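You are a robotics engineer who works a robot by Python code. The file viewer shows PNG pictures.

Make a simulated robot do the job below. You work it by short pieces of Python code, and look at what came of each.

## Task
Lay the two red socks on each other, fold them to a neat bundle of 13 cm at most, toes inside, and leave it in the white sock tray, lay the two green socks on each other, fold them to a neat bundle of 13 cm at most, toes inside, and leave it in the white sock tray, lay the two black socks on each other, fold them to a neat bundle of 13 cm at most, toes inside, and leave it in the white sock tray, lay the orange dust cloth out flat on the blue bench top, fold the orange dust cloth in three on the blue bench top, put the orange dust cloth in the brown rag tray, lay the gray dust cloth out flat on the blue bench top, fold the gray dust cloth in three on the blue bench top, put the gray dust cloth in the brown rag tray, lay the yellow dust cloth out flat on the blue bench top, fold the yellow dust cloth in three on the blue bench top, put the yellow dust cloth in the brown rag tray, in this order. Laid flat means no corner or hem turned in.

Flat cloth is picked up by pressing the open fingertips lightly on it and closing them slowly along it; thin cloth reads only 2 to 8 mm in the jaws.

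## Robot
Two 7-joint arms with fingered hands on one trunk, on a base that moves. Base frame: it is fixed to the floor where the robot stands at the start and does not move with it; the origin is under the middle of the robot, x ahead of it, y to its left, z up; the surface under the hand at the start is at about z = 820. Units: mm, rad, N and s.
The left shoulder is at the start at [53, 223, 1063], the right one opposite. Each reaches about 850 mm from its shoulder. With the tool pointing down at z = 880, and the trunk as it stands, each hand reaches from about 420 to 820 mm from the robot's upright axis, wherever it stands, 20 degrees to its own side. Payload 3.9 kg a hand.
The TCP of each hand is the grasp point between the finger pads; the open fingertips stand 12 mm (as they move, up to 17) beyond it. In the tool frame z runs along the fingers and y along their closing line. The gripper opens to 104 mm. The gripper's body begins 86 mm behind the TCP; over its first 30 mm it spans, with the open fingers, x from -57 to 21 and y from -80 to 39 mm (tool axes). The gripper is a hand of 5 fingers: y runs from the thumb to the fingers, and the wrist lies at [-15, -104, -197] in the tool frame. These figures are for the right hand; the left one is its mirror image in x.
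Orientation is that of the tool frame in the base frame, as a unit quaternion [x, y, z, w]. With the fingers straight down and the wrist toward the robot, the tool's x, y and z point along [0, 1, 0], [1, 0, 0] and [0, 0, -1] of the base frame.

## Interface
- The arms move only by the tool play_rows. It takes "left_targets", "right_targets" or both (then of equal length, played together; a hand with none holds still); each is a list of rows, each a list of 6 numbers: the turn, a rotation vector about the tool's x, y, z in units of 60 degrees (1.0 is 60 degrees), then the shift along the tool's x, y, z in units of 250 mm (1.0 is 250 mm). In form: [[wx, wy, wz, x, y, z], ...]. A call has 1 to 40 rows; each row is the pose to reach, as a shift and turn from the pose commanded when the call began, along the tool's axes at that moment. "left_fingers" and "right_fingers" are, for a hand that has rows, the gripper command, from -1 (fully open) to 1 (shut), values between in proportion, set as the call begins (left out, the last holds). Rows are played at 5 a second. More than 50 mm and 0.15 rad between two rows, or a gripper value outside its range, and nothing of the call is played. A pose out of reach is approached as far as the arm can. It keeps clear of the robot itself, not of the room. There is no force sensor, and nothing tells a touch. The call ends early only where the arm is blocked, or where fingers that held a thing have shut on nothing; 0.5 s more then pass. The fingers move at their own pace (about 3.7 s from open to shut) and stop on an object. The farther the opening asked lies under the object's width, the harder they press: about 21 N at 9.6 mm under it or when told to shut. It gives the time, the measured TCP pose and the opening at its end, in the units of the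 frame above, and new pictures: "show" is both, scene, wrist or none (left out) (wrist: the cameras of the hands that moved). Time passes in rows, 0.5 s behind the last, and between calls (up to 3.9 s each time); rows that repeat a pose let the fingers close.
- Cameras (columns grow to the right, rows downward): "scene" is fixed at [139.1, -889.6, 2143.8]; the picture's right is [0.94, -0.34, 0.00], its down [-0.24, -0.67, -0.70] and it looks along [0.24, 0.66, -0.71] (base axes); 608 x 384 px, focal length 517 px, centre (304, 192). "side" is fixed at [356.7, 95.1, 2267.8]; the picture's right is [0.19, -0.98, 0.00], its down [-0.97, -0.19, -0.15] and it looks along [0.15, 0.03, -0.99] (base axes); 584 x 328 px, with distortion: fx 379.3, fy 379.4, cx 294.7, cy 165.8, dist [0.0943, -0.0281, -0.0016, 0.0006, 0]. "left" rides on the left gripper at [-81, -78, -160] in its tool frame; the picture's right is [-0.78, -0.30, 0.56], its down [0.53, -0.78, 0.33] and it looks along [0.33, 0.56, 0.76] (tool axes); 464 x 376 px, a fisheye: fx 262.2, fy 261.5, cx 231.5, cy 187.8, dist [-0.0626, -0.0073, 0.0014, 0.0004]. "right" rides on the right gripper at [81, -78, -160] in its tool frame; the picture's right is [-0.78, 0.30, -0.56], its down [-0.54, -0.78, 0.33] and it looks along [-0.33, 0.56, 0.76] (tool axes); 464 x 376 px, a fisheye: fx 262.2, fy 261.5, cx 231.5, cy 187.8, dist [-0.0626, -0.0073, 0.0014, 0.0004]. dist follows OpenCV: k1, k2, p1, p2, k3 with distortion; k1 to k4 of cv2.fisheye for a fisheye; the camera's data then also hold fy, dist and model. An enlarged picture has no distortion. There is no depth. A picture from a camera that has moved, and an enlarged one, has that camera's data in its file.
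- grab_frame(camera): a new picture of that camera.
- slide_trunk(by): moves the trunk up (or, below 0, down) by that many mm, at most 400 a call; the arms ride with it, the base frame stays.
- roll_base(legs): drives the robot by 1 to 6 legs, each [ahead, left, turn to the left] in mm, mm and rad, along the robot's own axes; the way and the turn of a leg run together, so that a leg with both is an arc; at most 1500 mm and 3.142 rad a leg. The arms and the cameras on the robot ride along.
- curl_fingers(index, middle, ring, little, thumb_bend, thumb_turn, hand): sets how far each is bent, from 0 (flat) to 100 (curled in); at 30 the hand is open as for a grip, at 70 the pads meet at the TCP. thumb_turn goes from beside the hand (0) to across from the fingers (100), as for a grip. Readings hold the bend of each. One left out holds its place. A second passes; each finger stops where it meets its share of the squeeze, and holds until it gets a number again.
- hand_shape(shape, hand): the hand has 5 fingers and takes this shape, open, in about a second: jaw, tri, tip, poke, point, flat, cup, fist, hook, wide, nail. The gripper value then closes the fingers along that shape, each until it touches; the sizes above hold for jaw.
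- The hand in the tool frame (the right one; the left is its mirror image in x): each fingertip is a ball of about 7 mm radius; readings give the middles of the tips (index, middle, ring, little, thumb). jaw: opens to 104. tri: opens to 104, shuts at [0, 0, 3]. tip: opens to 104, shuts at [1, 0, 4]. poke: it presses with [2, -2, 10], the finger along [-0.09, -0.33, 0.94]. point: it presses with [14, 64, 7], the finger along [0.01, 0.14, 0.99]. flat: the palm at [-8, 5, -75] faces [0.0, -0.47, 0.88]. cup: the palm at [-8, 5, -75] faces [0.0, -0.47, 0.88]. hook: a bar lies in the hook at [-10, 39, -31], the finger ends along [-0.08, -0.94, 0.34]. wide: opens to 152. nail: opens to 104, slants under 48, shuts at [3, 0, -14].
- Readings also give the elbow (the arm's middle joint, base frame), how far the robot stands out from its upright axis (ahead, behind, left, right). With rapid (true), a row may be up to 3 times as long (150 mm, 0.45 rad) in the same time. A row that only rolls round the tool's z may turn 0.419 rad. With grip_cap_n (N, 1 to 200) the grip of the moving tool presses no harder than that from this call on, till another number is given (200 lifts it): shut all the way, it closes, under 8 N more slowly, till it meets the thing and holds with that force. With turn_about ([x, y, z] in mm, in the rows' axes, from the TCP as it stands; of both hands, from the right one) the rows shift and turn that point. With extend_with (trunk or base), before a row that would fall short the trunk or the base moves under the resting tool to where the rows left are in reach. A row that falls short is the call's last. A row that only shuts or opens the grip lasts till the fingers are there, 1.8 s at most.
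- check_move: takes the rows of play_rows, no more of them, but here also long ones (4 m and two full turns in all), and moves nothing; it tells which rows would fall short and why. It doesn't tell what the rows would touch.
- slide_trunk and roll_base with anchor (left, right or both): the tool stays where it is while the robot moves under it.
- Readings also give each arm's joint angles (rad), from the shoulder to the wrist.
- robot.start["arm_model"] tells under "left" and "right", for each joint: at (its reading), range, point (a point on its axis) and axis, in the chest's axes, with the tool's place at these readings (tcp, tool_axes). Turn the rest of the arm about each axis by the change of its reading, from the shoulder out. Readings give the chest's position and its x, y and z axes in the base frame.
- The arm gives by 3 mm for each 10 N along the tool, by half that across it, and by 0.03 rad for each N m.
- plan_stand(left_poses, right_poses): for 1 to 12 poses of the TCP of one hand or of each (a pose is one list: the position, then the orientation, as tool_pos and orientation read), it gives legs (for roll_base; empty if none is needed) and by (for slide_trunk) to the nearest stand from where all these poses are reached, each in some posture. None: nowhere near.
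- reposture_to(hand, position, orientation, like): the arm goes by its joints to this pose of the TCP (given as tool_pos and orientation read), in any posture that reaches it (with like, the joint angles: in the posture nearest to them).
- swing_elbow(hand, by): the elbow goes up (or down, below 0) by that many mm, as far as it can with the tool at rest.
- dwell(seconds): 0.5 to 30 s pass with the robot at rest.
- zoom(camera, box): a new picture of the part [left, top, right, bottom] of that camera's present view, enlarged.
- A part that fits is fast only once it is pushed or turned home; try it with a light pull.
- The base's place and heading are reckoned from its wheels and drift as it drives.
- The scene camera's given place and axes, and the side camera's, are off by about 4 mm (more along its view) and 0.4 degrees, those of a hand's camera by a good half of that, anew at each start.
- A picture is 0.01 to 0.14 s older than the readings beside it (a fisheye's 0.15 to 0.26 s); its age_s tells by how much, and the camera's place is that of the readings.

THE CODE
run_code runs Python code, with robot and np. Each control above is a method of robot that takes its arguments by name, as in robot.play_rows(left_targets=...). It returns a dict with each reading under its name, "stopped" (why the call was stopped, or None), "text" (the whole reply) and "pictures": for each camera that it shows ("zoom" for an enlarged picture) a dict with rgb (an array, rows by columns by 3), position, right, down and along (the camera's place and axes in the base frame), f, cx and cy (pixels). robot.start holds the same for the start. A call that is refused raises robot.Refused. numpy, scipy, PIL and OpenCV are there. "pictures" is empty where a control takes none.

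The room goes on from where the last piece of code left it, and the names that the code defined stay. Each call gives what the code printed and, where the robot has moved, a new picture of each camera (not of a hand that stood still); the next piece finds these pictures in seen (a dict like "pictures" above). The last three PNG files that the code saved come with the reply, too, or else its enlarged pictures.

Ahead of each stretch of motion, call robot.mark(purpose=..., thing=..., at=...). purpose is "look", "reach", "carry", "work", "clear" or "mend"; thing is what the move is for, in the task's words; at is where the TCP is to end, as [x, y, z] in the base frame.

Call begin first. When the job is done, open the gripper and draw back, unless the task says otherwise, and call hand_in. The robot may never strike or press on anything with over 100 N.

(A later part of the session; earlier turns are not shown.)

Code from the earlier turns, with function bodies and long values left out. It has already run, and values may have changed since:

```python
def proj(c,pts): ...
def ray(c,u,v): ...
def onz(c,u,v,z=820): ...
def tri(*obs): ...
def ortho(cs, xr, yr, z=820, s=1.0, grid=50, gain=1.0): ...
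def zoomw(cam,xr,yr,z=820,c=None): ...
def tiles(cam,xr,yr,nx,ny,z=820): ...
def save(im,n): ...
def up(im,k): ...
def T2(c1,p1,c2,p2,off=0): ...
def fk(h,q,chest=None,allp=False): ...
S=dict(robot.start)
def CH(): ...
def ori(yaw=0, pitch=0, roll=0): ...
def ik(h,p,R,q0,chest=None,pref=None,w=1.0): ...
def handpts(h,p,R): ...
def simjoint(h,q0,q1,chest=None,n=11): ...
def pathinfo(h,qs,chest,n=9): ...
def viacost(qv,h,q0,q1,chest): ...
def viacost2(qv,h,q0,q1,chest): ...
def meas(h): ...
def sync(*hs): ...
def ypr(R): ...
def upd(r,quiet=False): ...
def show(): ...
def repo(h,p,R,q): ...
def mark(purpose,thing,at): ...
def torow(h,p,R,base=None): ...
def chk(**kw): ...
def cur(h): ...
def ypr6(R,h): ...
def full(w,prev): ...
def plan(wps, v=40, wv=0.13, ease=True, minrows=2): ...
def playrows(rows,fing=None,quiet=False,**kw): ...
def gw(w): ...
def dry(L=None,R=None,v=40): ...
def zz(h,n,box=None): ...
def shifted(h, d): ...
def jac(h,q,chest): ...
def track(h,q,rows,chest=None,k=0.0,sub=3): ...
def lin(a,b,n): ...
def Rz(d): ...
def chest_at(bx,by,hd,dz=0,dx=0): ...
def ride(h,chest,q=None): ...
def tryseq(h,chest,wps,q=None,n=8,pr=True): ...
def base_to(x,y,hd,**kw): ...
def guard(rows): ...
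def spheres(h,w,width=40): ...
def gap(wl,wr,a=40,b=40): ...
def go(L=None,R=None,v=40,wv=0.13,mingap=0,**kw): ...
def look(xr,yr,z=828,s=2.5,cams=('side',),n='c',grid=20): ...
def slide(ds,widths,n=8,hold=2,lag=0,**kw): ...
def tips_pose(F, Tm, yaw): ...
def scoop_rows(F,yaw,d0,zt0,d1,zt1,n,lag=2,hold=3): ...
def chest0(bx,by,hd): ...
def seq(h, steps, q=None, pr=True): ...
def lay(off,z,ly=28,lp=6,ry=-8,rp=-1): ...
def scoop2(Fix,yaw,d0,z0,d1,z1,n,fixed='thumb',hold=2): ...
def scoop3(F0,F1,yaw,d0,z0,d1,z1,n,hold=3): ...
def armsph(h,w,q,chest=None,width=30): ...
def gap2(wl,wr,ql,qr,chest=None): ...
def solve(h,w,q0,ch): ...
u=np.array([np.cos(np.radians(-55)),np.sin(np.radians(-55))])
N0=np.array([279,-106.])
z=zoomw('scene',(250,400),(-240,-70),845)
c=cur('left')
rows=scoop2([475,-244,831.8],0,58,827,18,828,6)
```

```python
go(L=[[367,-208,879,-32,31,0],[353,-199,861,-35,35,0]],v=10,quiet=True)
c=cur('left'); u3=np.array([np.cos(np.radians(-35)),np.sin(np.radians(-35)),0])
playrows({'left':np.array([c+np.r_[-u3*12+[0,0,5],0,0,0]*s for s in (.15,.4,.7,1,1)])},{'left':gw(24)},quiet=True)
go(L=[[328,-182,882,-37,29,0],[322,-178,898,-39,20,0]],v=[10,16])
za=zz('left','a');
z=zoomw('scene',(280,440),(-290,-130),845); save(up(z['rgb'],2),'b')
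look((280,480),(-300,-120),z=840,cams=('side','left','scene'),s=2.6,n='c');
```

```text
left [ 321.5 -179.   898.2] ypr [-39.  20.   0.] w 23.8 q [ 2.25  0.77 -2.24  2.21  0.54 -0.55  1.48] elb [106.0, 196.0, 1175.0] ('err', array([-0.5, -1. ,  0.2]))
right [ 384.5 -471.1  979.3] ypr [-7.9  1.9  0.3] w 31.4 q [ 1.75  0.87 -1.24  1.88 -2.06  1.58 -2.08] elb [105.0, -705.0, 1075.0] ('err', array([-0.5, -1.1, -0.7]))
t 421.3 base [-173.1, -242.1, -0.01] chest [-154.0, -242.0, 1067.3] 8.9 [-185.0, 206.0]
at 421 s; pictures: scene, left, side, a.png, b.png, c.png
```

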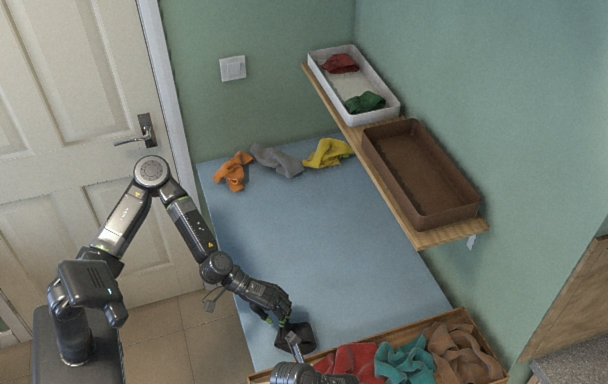

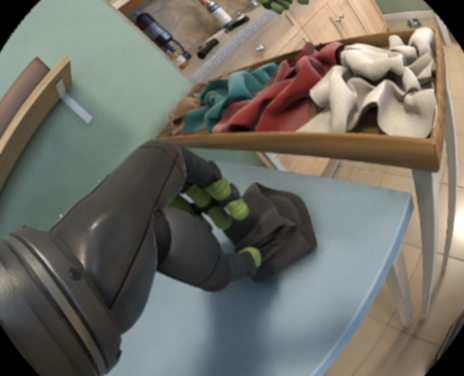

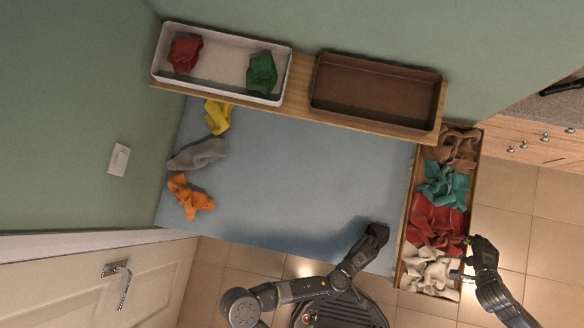

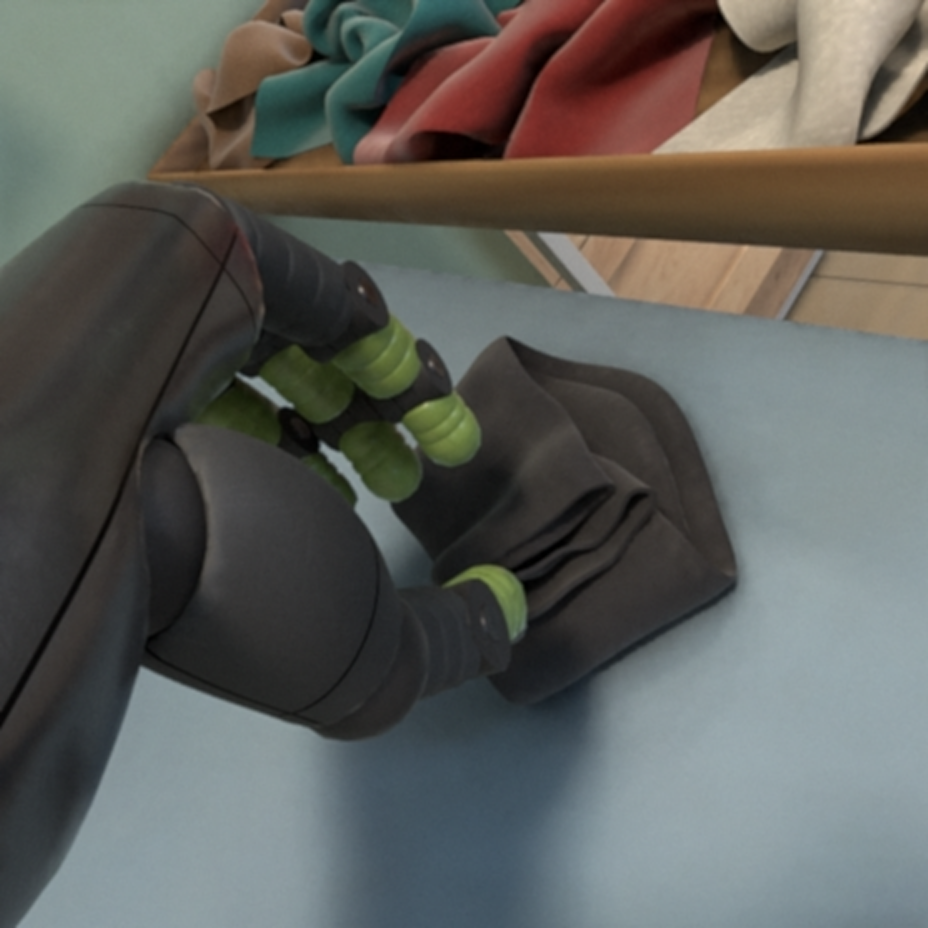

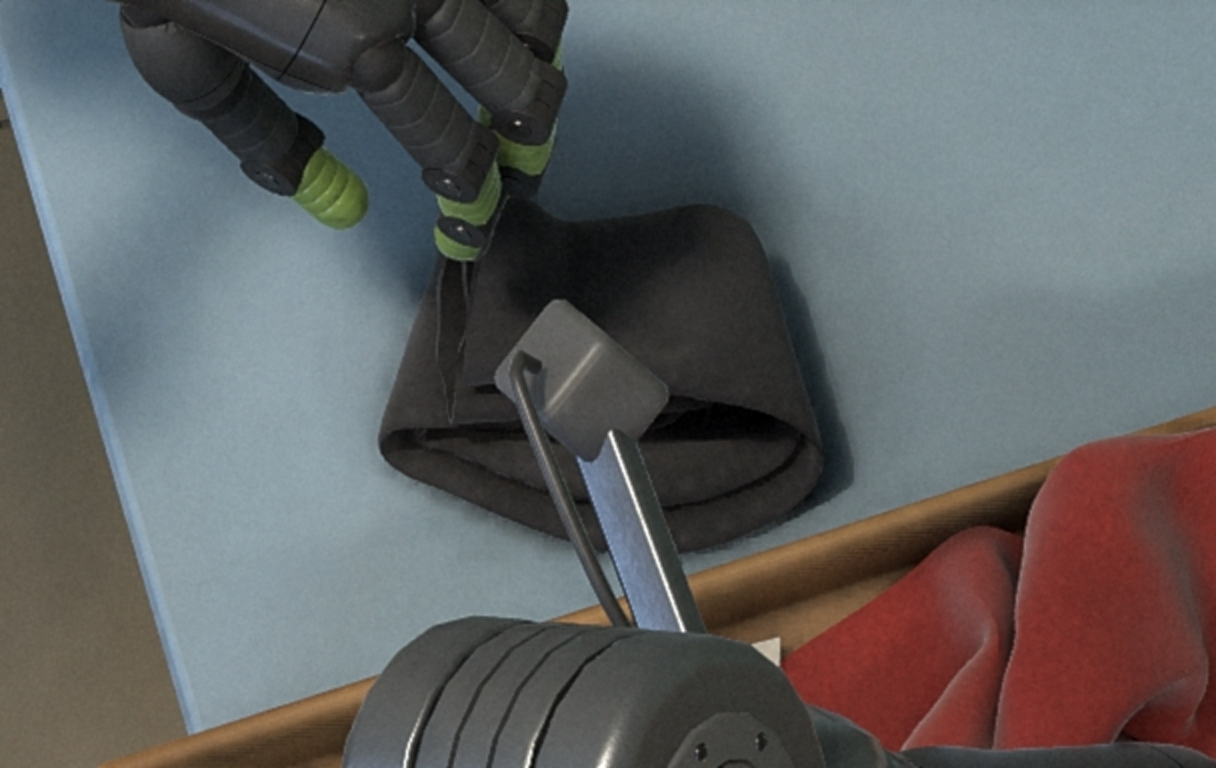

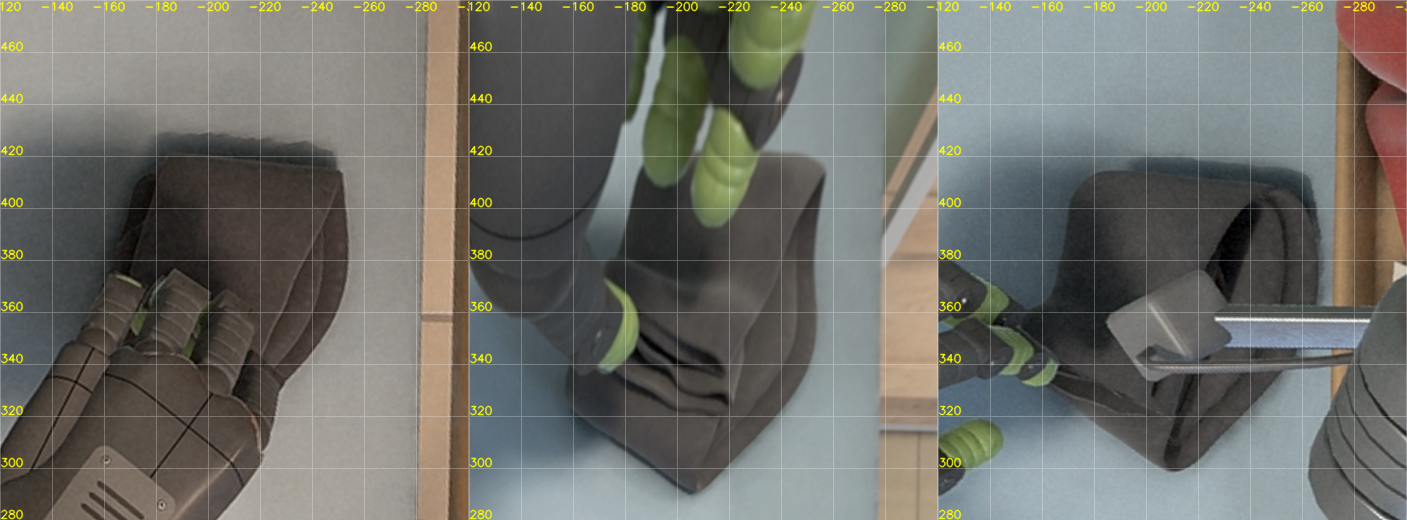

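```python
for n_,a,b in [('outer R',(612,487),(470,388)),('inner R',(650,492),(452,422)),('crease1 R',(737,577),(380,440)),('crease2 R',(505,337),(805,430))]:
    print(n_,T2(za,a,z,b))
print('crease1 L',onz(za,525/2,703/2,832),'R',onz(za,737/2,577/2,833))
zs=zoomw('side',(330,440),(-270,-140),845); save(up(zs['rgb'],2),'a')
top=lambda bx,by,hd:(np.array([bx,by,1271.])+Rz(hd)@[-25.5,0,0],Rz(hd))
for st in [(38,60,0),(30,60,8)]:
    print(st)
    seq('left',[(CH(),[[400,-120,1145,-15,36,0]]),(top(-173,-242,-0.6),[],200),(top(*st),[[790,385,1300,-3,30,0],[754,385,1208,-3,16,0],[570,200,1150,0,10,0]])])
    seq('right',[(CH(),[]),(top(-173,-242,-0.6),[],200),(top(*st),[])])
```

```text
outer R (array([ 323.3, -212. ,  856. ]), [1.9, 1.9])
inner R (array([ 316.9, -216.2,  850.1]), [1.4, 1.4])
crease1 R (array([ 297.8, -207.8,  834.3]), [3.5, 3.5])
crease2 R (array([ 403.1, -250.4,  849.4]), [2.1, 2.1])
crease1 L [ 331.4397284  -158.35005525  832.        ] R [ 295.12090262 -209.61518791  833.        ]
(38, 60, 0)
left ride [ 321. -181.  899.  -39.   20.    0.]
  left [ 400. -120. 1145.  -15.   36.    0.] q [ 2.73  0.75 -2.19  2.01  0.99 -0.73  1.42] elb [  32.  190. 1267.] ymax 203.0 zmin 1190.0 wr [ 210.  -54. 1243.] err 0
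left ride [ 400. -120. 1345.  -15.   36.    0.]
left ride [ 610.  188. 1345.  -14.   36.    0.]
  left [ 790.  385. 1300.   -3.   30.    0.] q [ 2.1   0.58 -2.23  0.91  1.83 -0.44  0.31] elb [ 302.  448. 1404.] ymax 477.0 zmin 1404.0 wr [ 602.  410. 1419.] err 0
  left [ 754.  385. 1208.   -3.   16.    0.] q [ 2.06  0.62 -2.27  1.01  1.86 -0.56  0.32] elb [ 302.  458. 1390.] ymax 458.0 zmin 1390.0 wr [ 600.  408. 1369.] err 0
  left [ 570.  200. 1150.    0.   10.    0.] q [ 2.4   0.46 -2.48  1.94  1.15 -0.74  1.66] elb [ 266.  415. 1482.] ymax 460.0 zmin 1410.0 wr [ 433.  215. 1326.] err 0
right ride [ 384. -473.  980.   -8.    2.    0.]
right ride [ 384. -473. 1180.   -8.    2.    0.]
right ride [ 597. -165. 1180.   -7.    2.    0.]
(30, 60, 8)
left ride [ 321. -181.  899.  -39.   20.    0.]
  left [ 400. -120. 1145.  -15.   36.    0.] q [ 2.73  0.75 -2.19  2.01  0.99 -0.73  1.42] elb [  32.  190. 1267.] ymax 203.0 zmin 1190.0 wr [ 210.  -54. 1243.] err 0
left ride [ 400. -120. 1345.  -15.   36.    0.]
left ride [ 578.  266. 1345.   -6.   36.    0.]
  left [ 790.  385. 1300.   -3.   30.    0.] q [ 1.9   0.3  -1.95  0.5   2.   -0.55 -0.04] elb [ 303.  400. 1367.] ymax 490.0 zmin 1367.0 wr [ 602.  410. 1419.] err 0
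  left [ 754.  385. 1208.   -3.   16.    0.] q [ 1.87  0.36 -2.05  0.66  1.97 -0.66  0.08] elb [ 298.  420. 1357.] ymax 420.0 zmin 1357.0 wr [ 600.  408. 1369.] err 0
  left [ 570.  200. 1150.    0.   10.    0.] q [ 2.33  0.29 -2.42  1.78  1.24 -0.65  1.57] elb [ 241.  393. 1479.] ymax 439.0 zmin 1381.0 wr [ 433.  215. 1326.] err 0
right ride [ 384. -473.  980.   -8.    2.    0.]
right ride [ 384. -473. 1180.   -8.    2.    0.]
right ride [ 6.15e+02 -8.50e+01  1.18e+03  1.00e+00  2.00e+00  0.00e+00]
at 421 s; pictures: a.png
```

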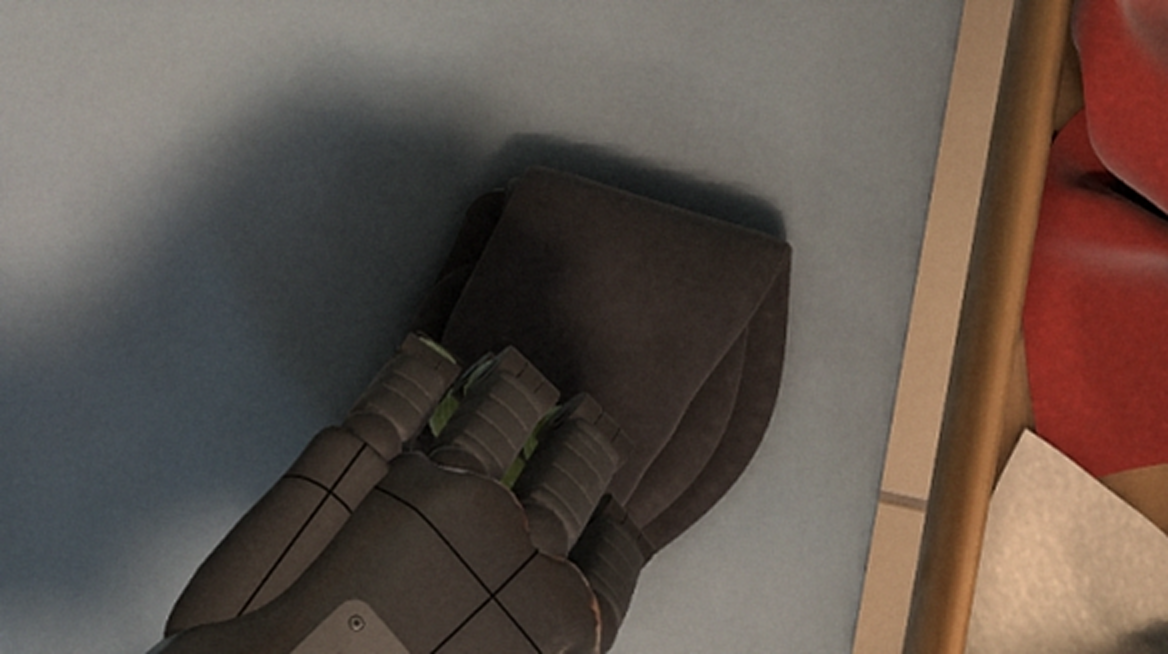

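```python
mark('reach','black socks',[335,-190,839])
rows=scoop3([350,-202,842],[343,-197,841],-35,56,827.6,20,830.5,7); print(rows[[0,-1]].round(1))
go(L=[[329,-187,880,-35,16,0],[327,-186,858,-35,14,0],list(rows[0])],v=[14,12,8],wl=44,quiet=True)
playrows({'left':rows[1:]},{'left':1})
zz('left','c');
mark('carry','black socks',[754,385,1208])
c=cur('left')
go(L=[[c[0]+5,c[1]-2,870,-34,28,0],[c[0]+22,c[1]+12,935,-28,30,0]],v=[12,22])
zz('left','a');
z=zoomw('scene',(290,450),(-270,-110),900); save(up(z['rgb'],2),'b')
```

```text
[[ 326.3 -185.4  838.2  -35.    14.4    0. ]
 [ 333.5 -190.3  838.8  -35.    27.7    0. ]]
left [ 333.5 -191.4  840.3] ypr [-35.   28.   -0.1] w 0.0 q [ 1.84  0.79 -2.06  2.2   0.06 -0.74  1.66] elb [128.0, 201.0, 1081.0] ('err', array([ 0. , -1.1,  1.5]))
right [ 384.4 -471.2  979.3] ypr [-7.9  1.9  0.3] w 31.4 q [ 1.75  0.87 -1.24  1.88 -2.06  1.58 -2.08] elb [105.0, -705.0, 1075.0] ('err', array([-0.6, -1.2, -0.7]))
t 425.7 base [-173.1, -242.1, -0.01] chest [-154.1, -242.1, 1067.3] 8.8 [-185.0, 206.0]
left [ 355.3 -178.9  935.1] ypr [-28.2  30.1   0.1] w 0.0 q [ 2.12  0.8  -2.05  2.23  0.36 -0.82  1.63] elb [113.0, 201.0, 1146.0] ('err', array([-0.2, -0.6,  0.1]))
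right [ 384.4 -471.1  979.3] ypr [-7.9  1.9  0.3] w 31.4 q [ 1.75  0.87 -1.24  1.88 -2.06  1.58 -2.08] elb [105.0, -705.0, 1075.0] ('err', array([-0.6, -1.1, -0.7]))
t 428.1 base [-173.1, -242.1, -0.01] chest [-154.1, -241.9, 1067.5] 8.8 [-185.0, 206.0]
at 429 s; pictures: scene, left, side, c.png, a.png, b.png
```

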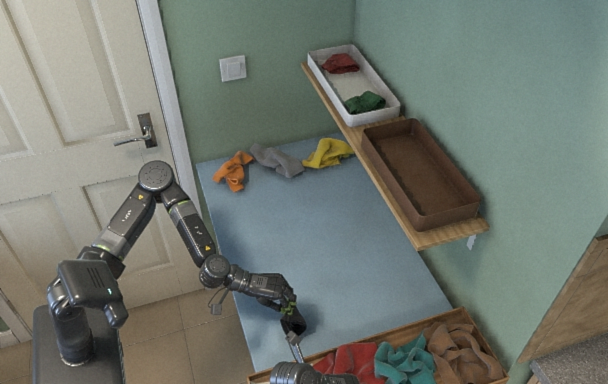

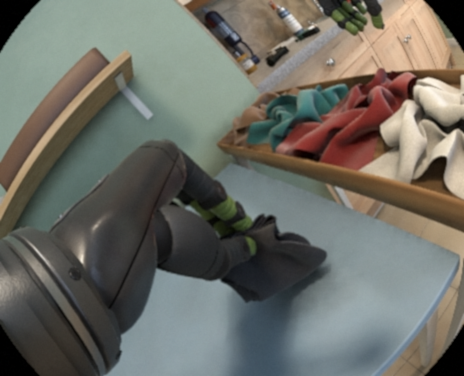

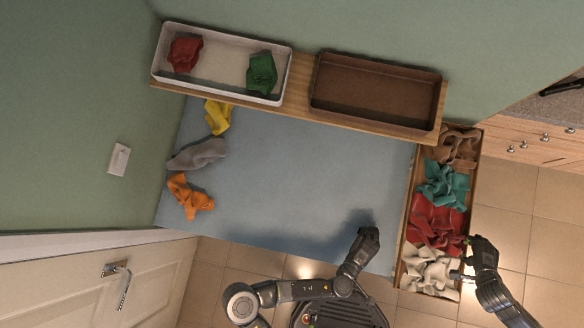

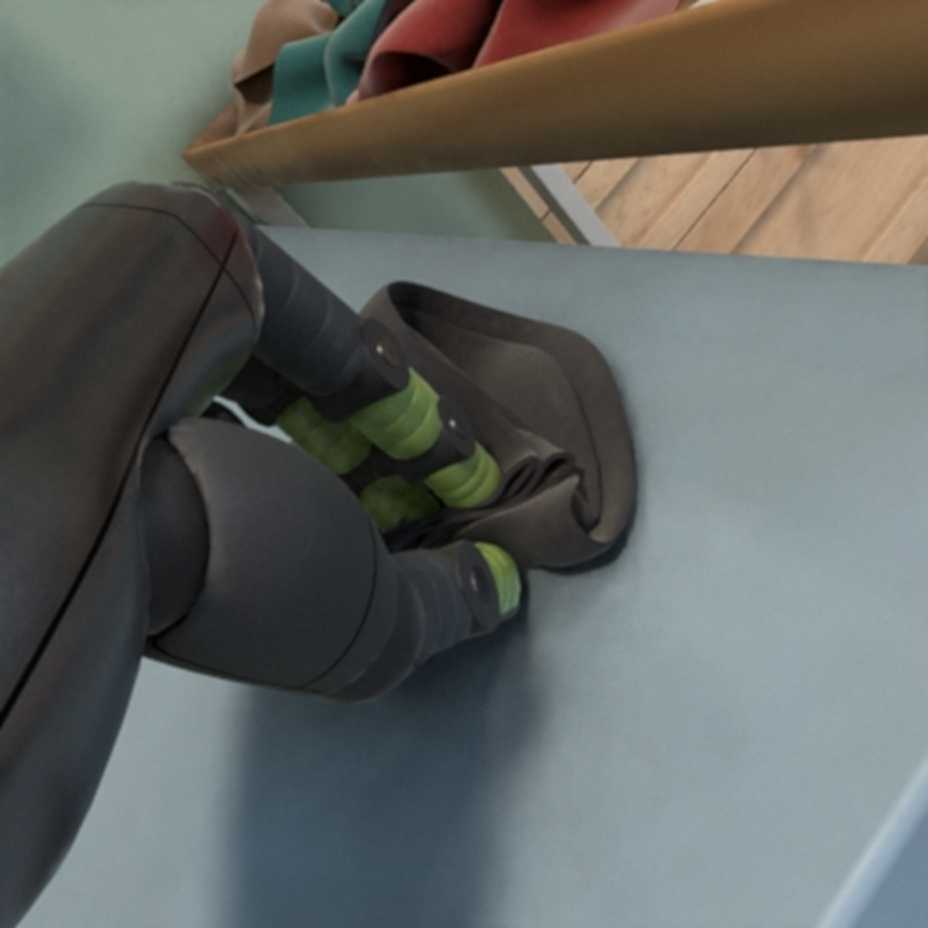

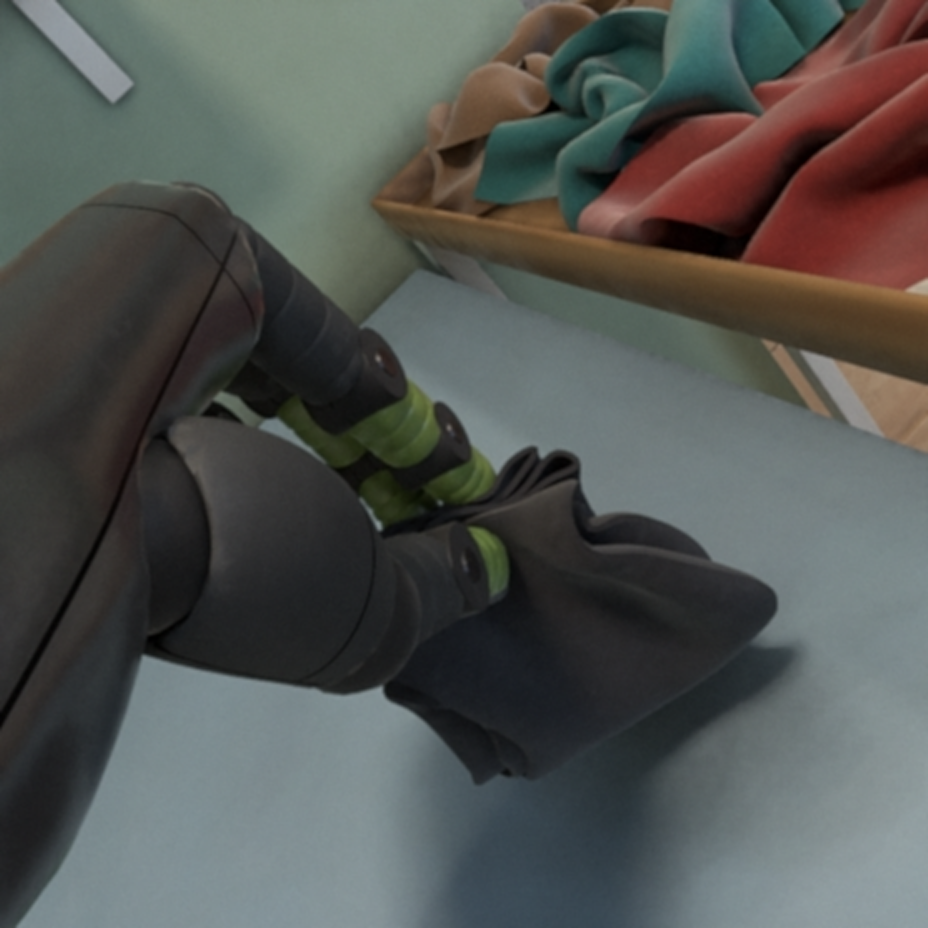

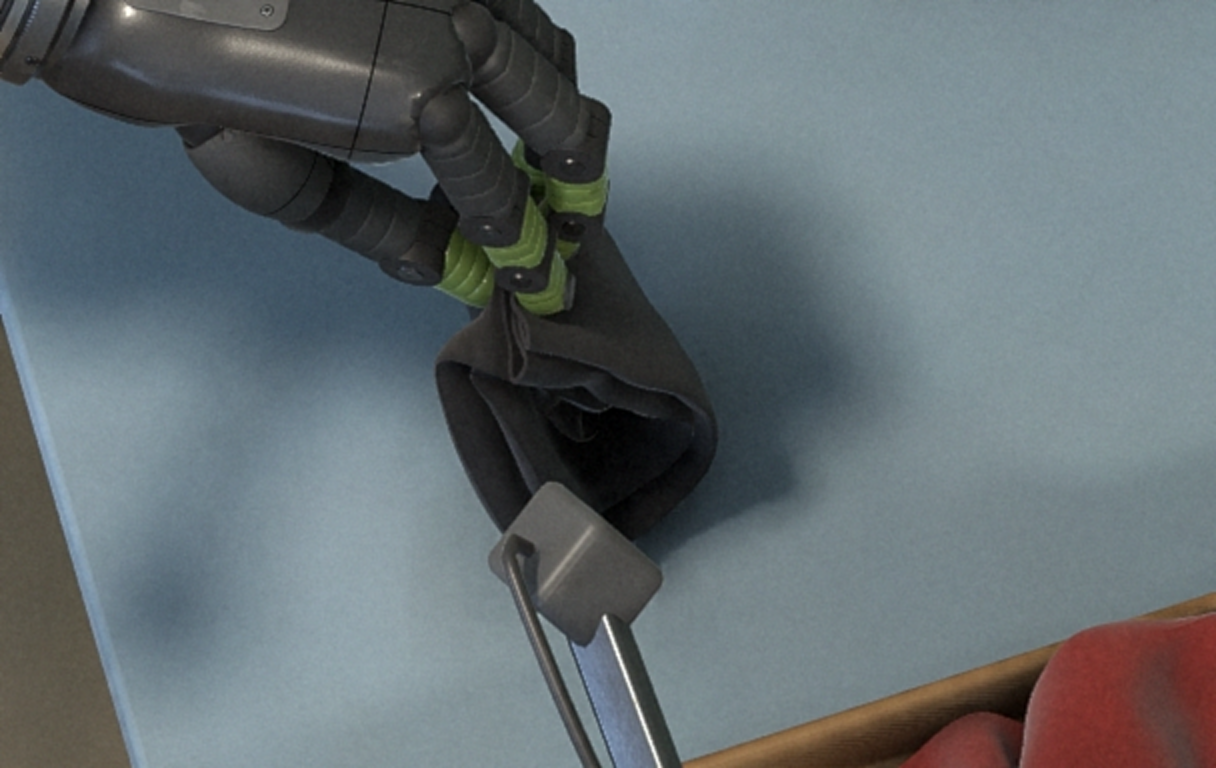

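```python
go(L=[[400,-120,1145,-12,36,0]],R=[[345,-480,975,-8,2,0]],v=42,quiet=True)
r=robot.slide_trunk(by=200); upd(r,True); sync()
base_to(34,55,0)
go(L=[[730,310,1340,-6,33,0],[786,386,1304,-2,30,0]],v=36)
ims=look((680,880),(280,500),z=1205,cams=('side','left','scene'),s=2.3)
z=zoomw('scene',(680,870),(280,490),1250); save(up(z['rgb'],2),'a')
```

```text
left [ 609.9  184.4 1344.3] ypr [-12.   36.3  -0. ] w 0.0 q [ 1.67  0.72 -1.12  1.89  0.78 -1.25  0.94] elb [306.0, 485.0, 1306.0] ('err', array([0., 0., 0.]))
right [ 556.4 -175.6 1174.8] ypr [-7.7  2.2 -0.1] w 31.4 q [ 1.52  0.89 -1.18  1.89 -2.1   1.58 -2.11] elb [268.0, -409.0, 1267.0] ('err', array([0., 0., 0.]))
t 437.0 base [38.2, 56.6, -0.003] chest [15.1, 62.7, 1270.2] 0.3 [-384.0, 7.0]
left [ 784.5  383.7 1305. ] ypr [-2.  29.9  0.1] w 0.0 q [ 1.65  0.64 -1.11  0.96  1.02 -0.88  0.29] elb [323.0, 462.0, 1300.0] ('err', array([-1.5, -2.3,  1. ]))
right [ 555.1 -177.9 1174.9] ypr [-7.7  2.2  0.1] w 31.4 q [ 1.52  0.89 -1.18  1.89 -2.1   1.58 -2.11] elb [270.0, -408.0, 1267.0] ('err', array([-1.3, -2.3,  0.1]))
t 439.7 base [38.2, 56.6, -0.003] chest [12.5, 58.7, 1269.4] 0.2 [-384.0, 7.0]
at 440 s; pictures: scene, right, left, side, c.png, a.png
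```

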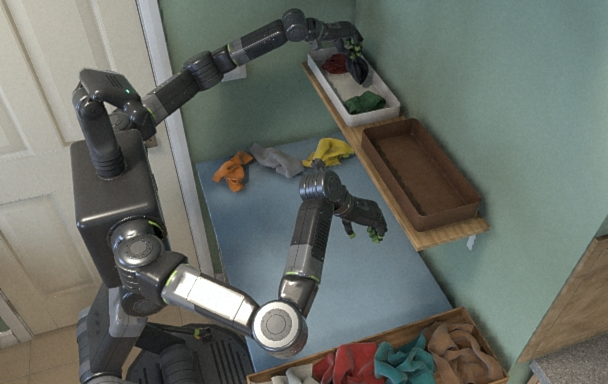

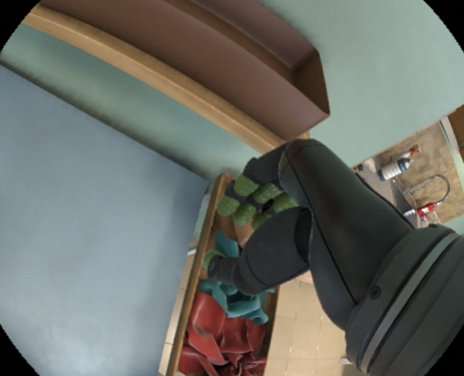

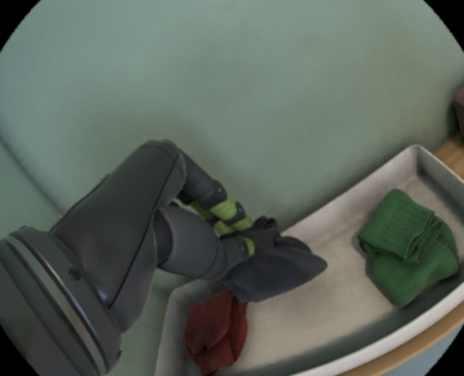

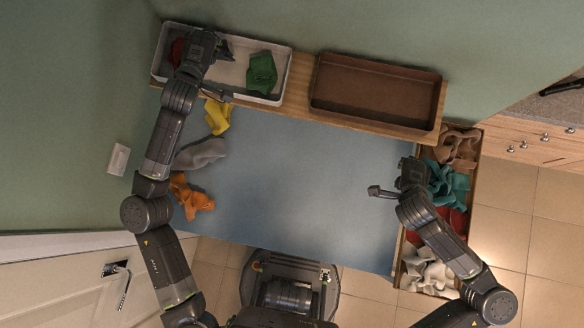

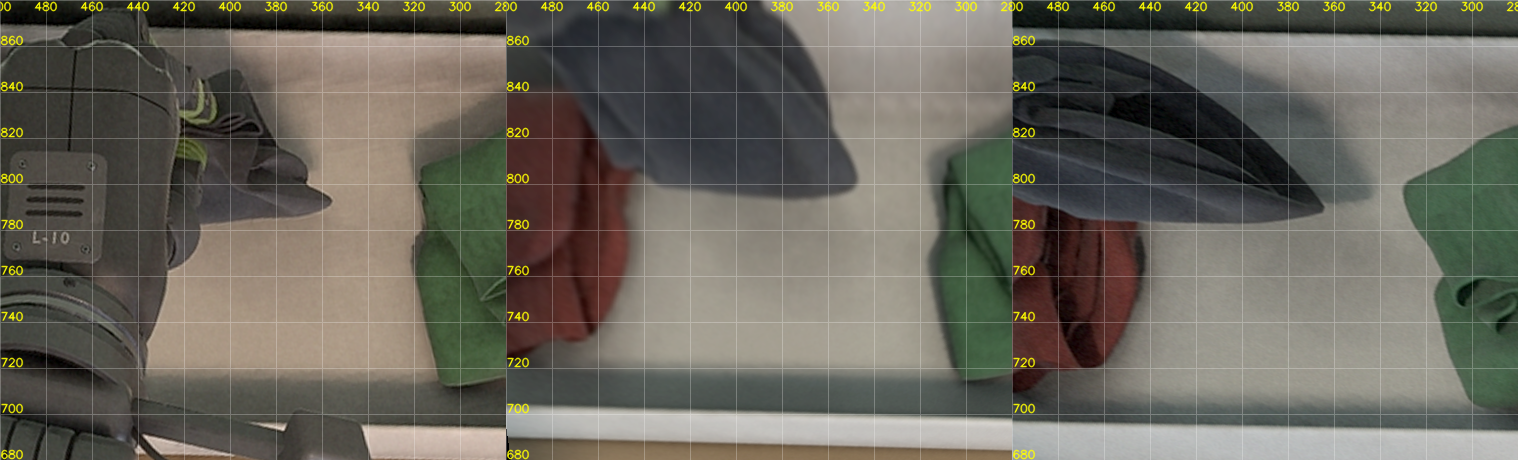

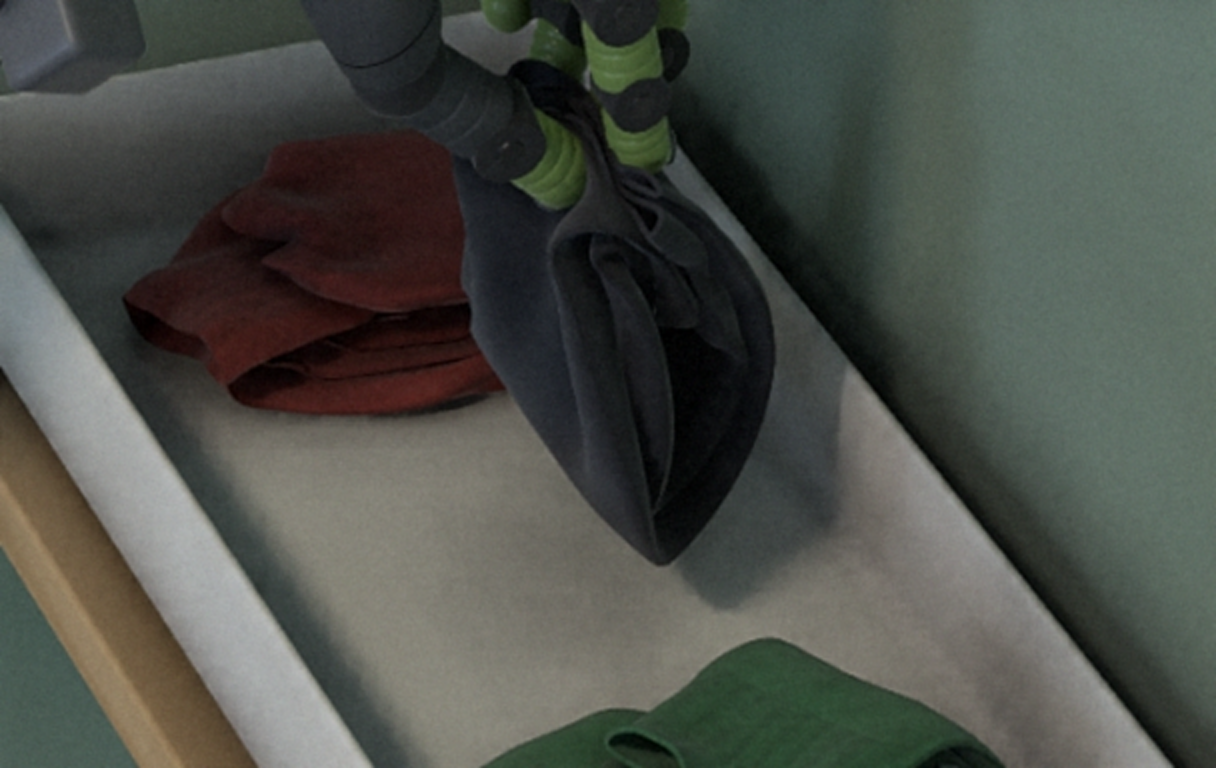

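```python
go(L=[[797,388,1266,-2,27,0],[790,388,1240,-2,23,0],[773,388,1219,-2,19,0],[760,388,1208,-2,16,0]],v=13)
z=zoomw('scene',(680,870),(290,500),1220); save(up(z['rgb'],2),'c')
mark('clear','black socks',[700,380,1295])
c=cur('left')
playrows({'left':np.array([c+np.array([-10,0,3,0,0,0])*s for s in (0.15,.4,.7,1,1)])},{'left':gw(26)},quiet=True)
go(L=[[747,388,1242,-2,16,0],[705,378,1295,0,18,0]],v=[12,28])
z=zoomw('scene',(680,870),(290,500),1210); save(up(z['rgb'],2),'a')
zb=zz('left','b',[80,60,380,360])
```

```text
left [ 758.6  385.1 1209.9] ypr [-2.  16.4  0.3] w 0.0 q [ 1.57  0.67 -1.18  1.    1.1  -1.    0.29] elb [319.0, 469.0, 1278.0] ('err', array([-1.4, -2.9,  1.9]))
right [ 555.2 -178.1 1174.9] ypr [-7.7  2.2  0.1] w 31.4 q [ 1.52  0.89 -1.19  1.89 -2.1   1.58 -2.11] elb [270.0, -408.0, 1267.0] ('err', array([-1.2, -2.5,  0.1]))
t 443.0 base [38.2, 56.6, -0.003] chest [12.2, 58.5, 1270.1] 0.1 [-384.0, 7.0]
left [ 704.4  375.2 1295.7] ypr [-0.3 18.  -0. ] w 28.1 q [ 1.68  0.76 -1.13  1.25  1.06 -1.21  0.44] elb [298.0, 495.0, 1306.0] ('err', array([-0.6, -2.8,  0.7]))
right [ 555.6 -178.  1174.8] ypr [-7.7  2.2  0.1] w 31.4 q [ 1.52  0.89 -1.19  1.88 -2.1   1.57 -2.11] elb [270.0, -407.0, 1267.0] ('err', array([-0.8, -2.4,  0. ]))
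t 446.3 base [38.2, 56.6, -0.003] chest [12.2, 58.7, 1270.1] 0.1 [-384.0, 7.0]
at 446 s; pictures: scene, left, side, c.png, a.png, b.png
```

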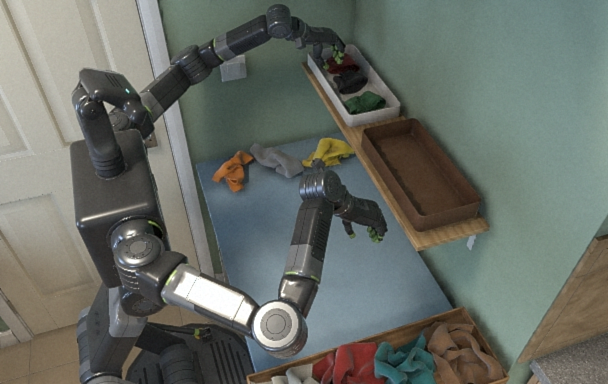

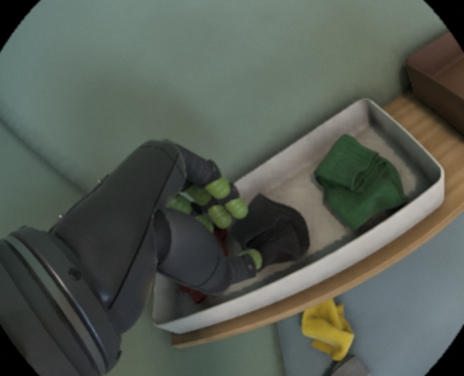

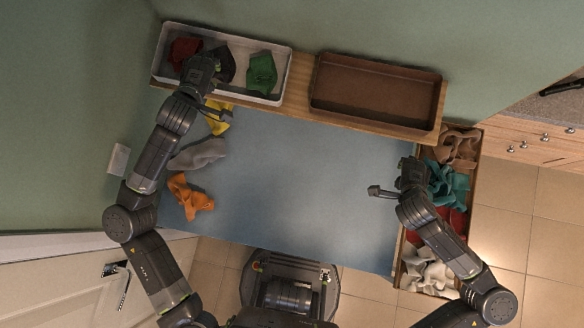

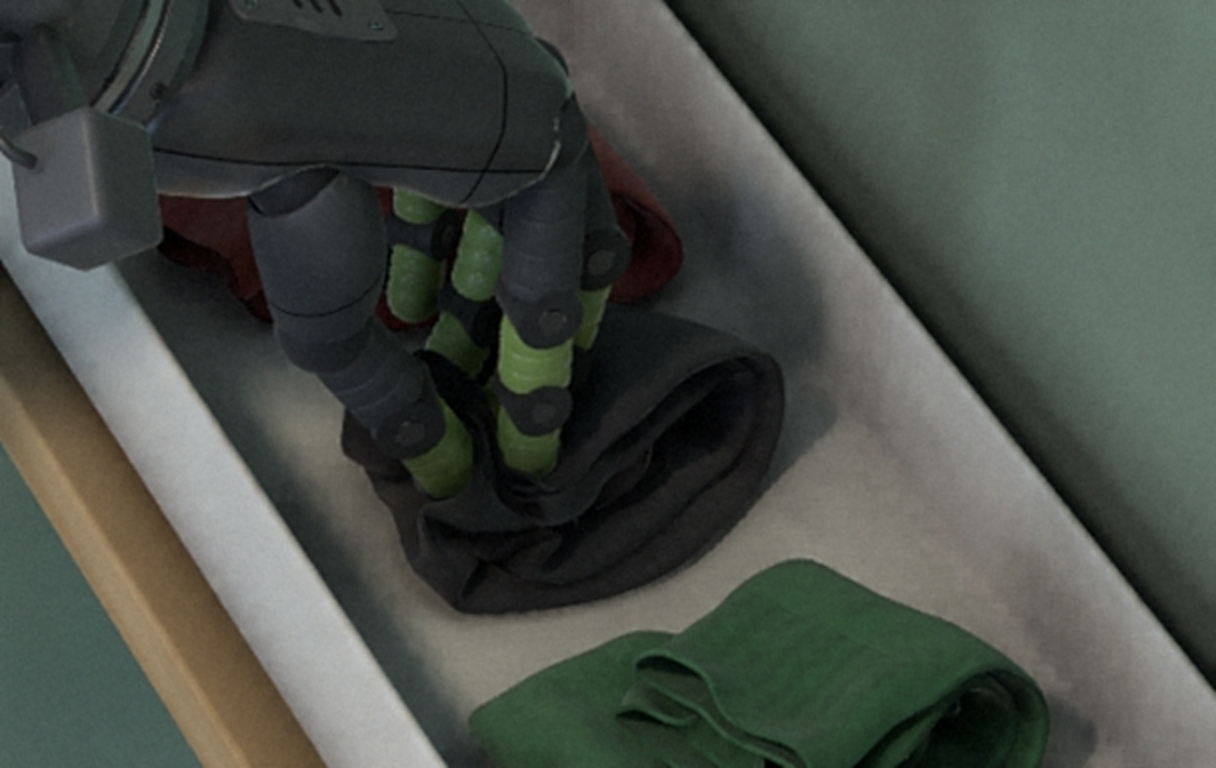

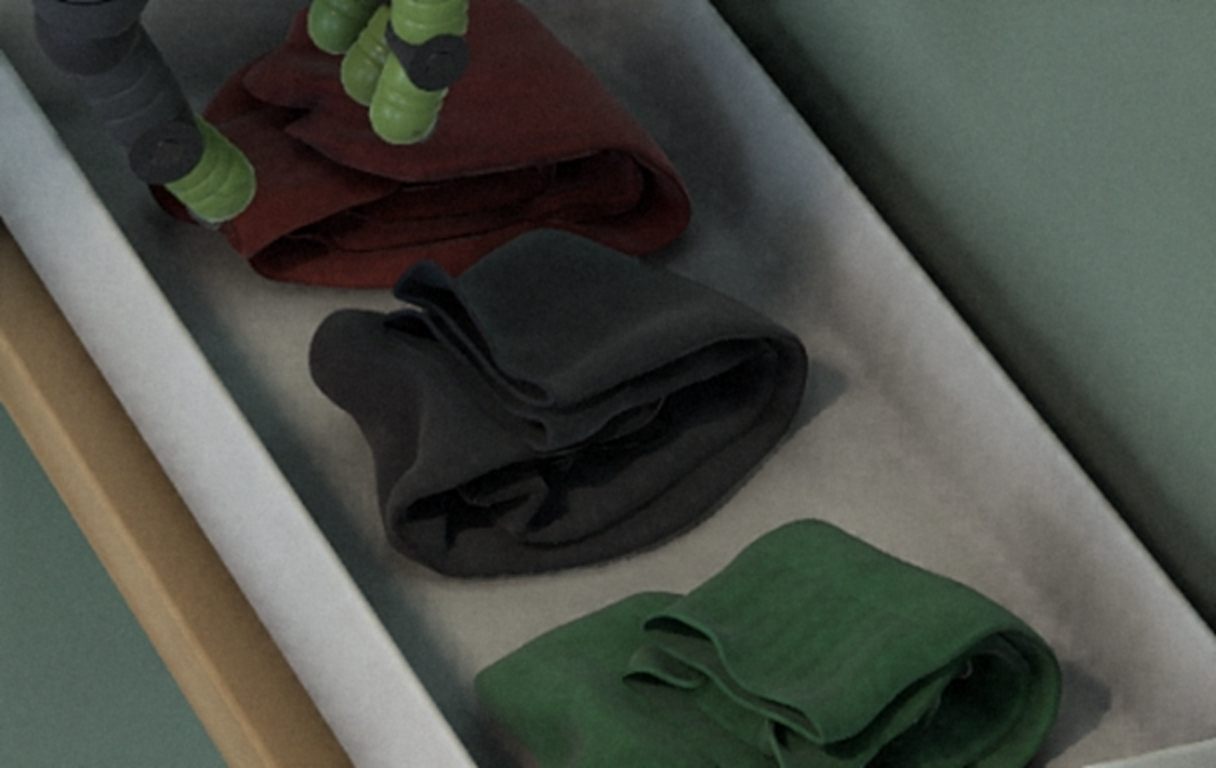

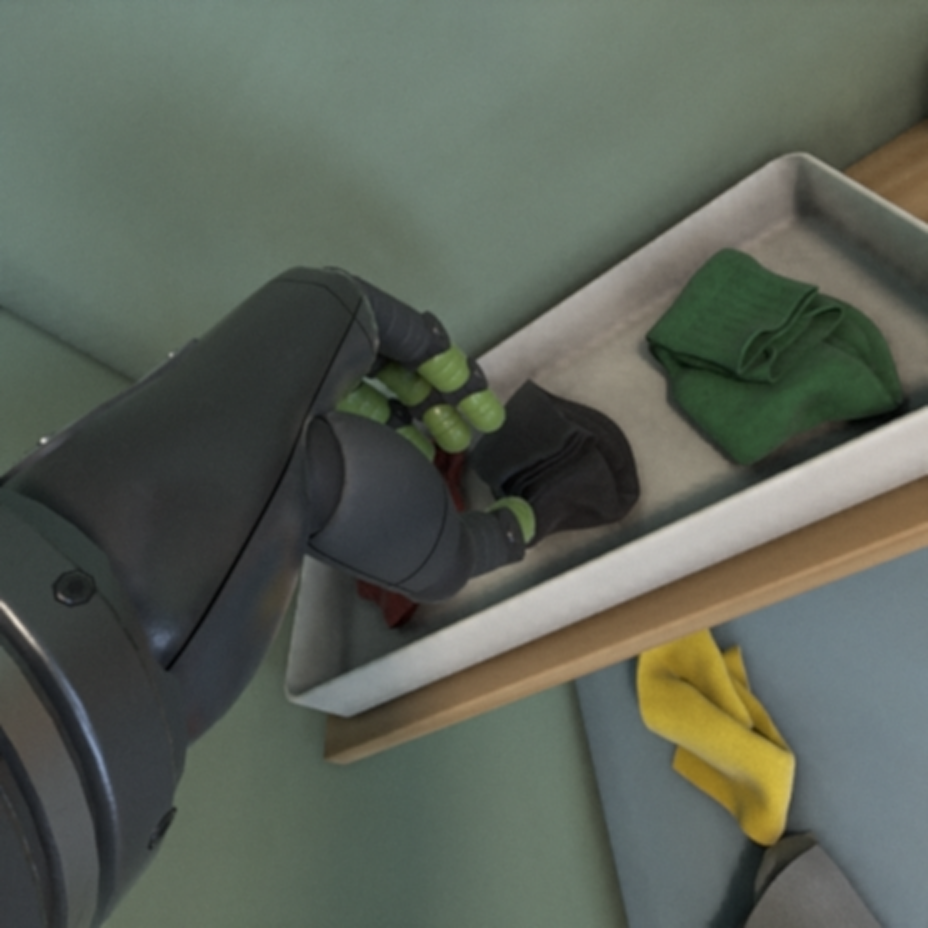

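```python
print(T2(z,(785,335),zb,(528,382)),T2(z,(1015,625),zb,(725,252)),T2(z,(812,520),zb,(648,338)),T2(z,(550,405),zb,(578,432)))
zs=zoomw('side',(280,480),(390,620),840); save(up(zs['rgb'],2),'a')
zc=zoomw('scene',(280,480),(400,620),840); save(up(zc['rgb'],2),'b')
look((260,860),(380,640),z=835,cams=('side','scene'),s=2,n='c');
```

```text
(array([ 813.9,  377.3, 1220.7]), [0.7, 0.7]) (array([ 809.4,  251.8, 1225.6]), [0.3, 0.3]) (array([ 787.3,  305.6, 1223.6]), [1.1, 1.1]) (array([ 746.5,  354.3, 1233.4]), [2.5, 2.5])
at 446 s; pictures: a.png, b.png, c.png
```

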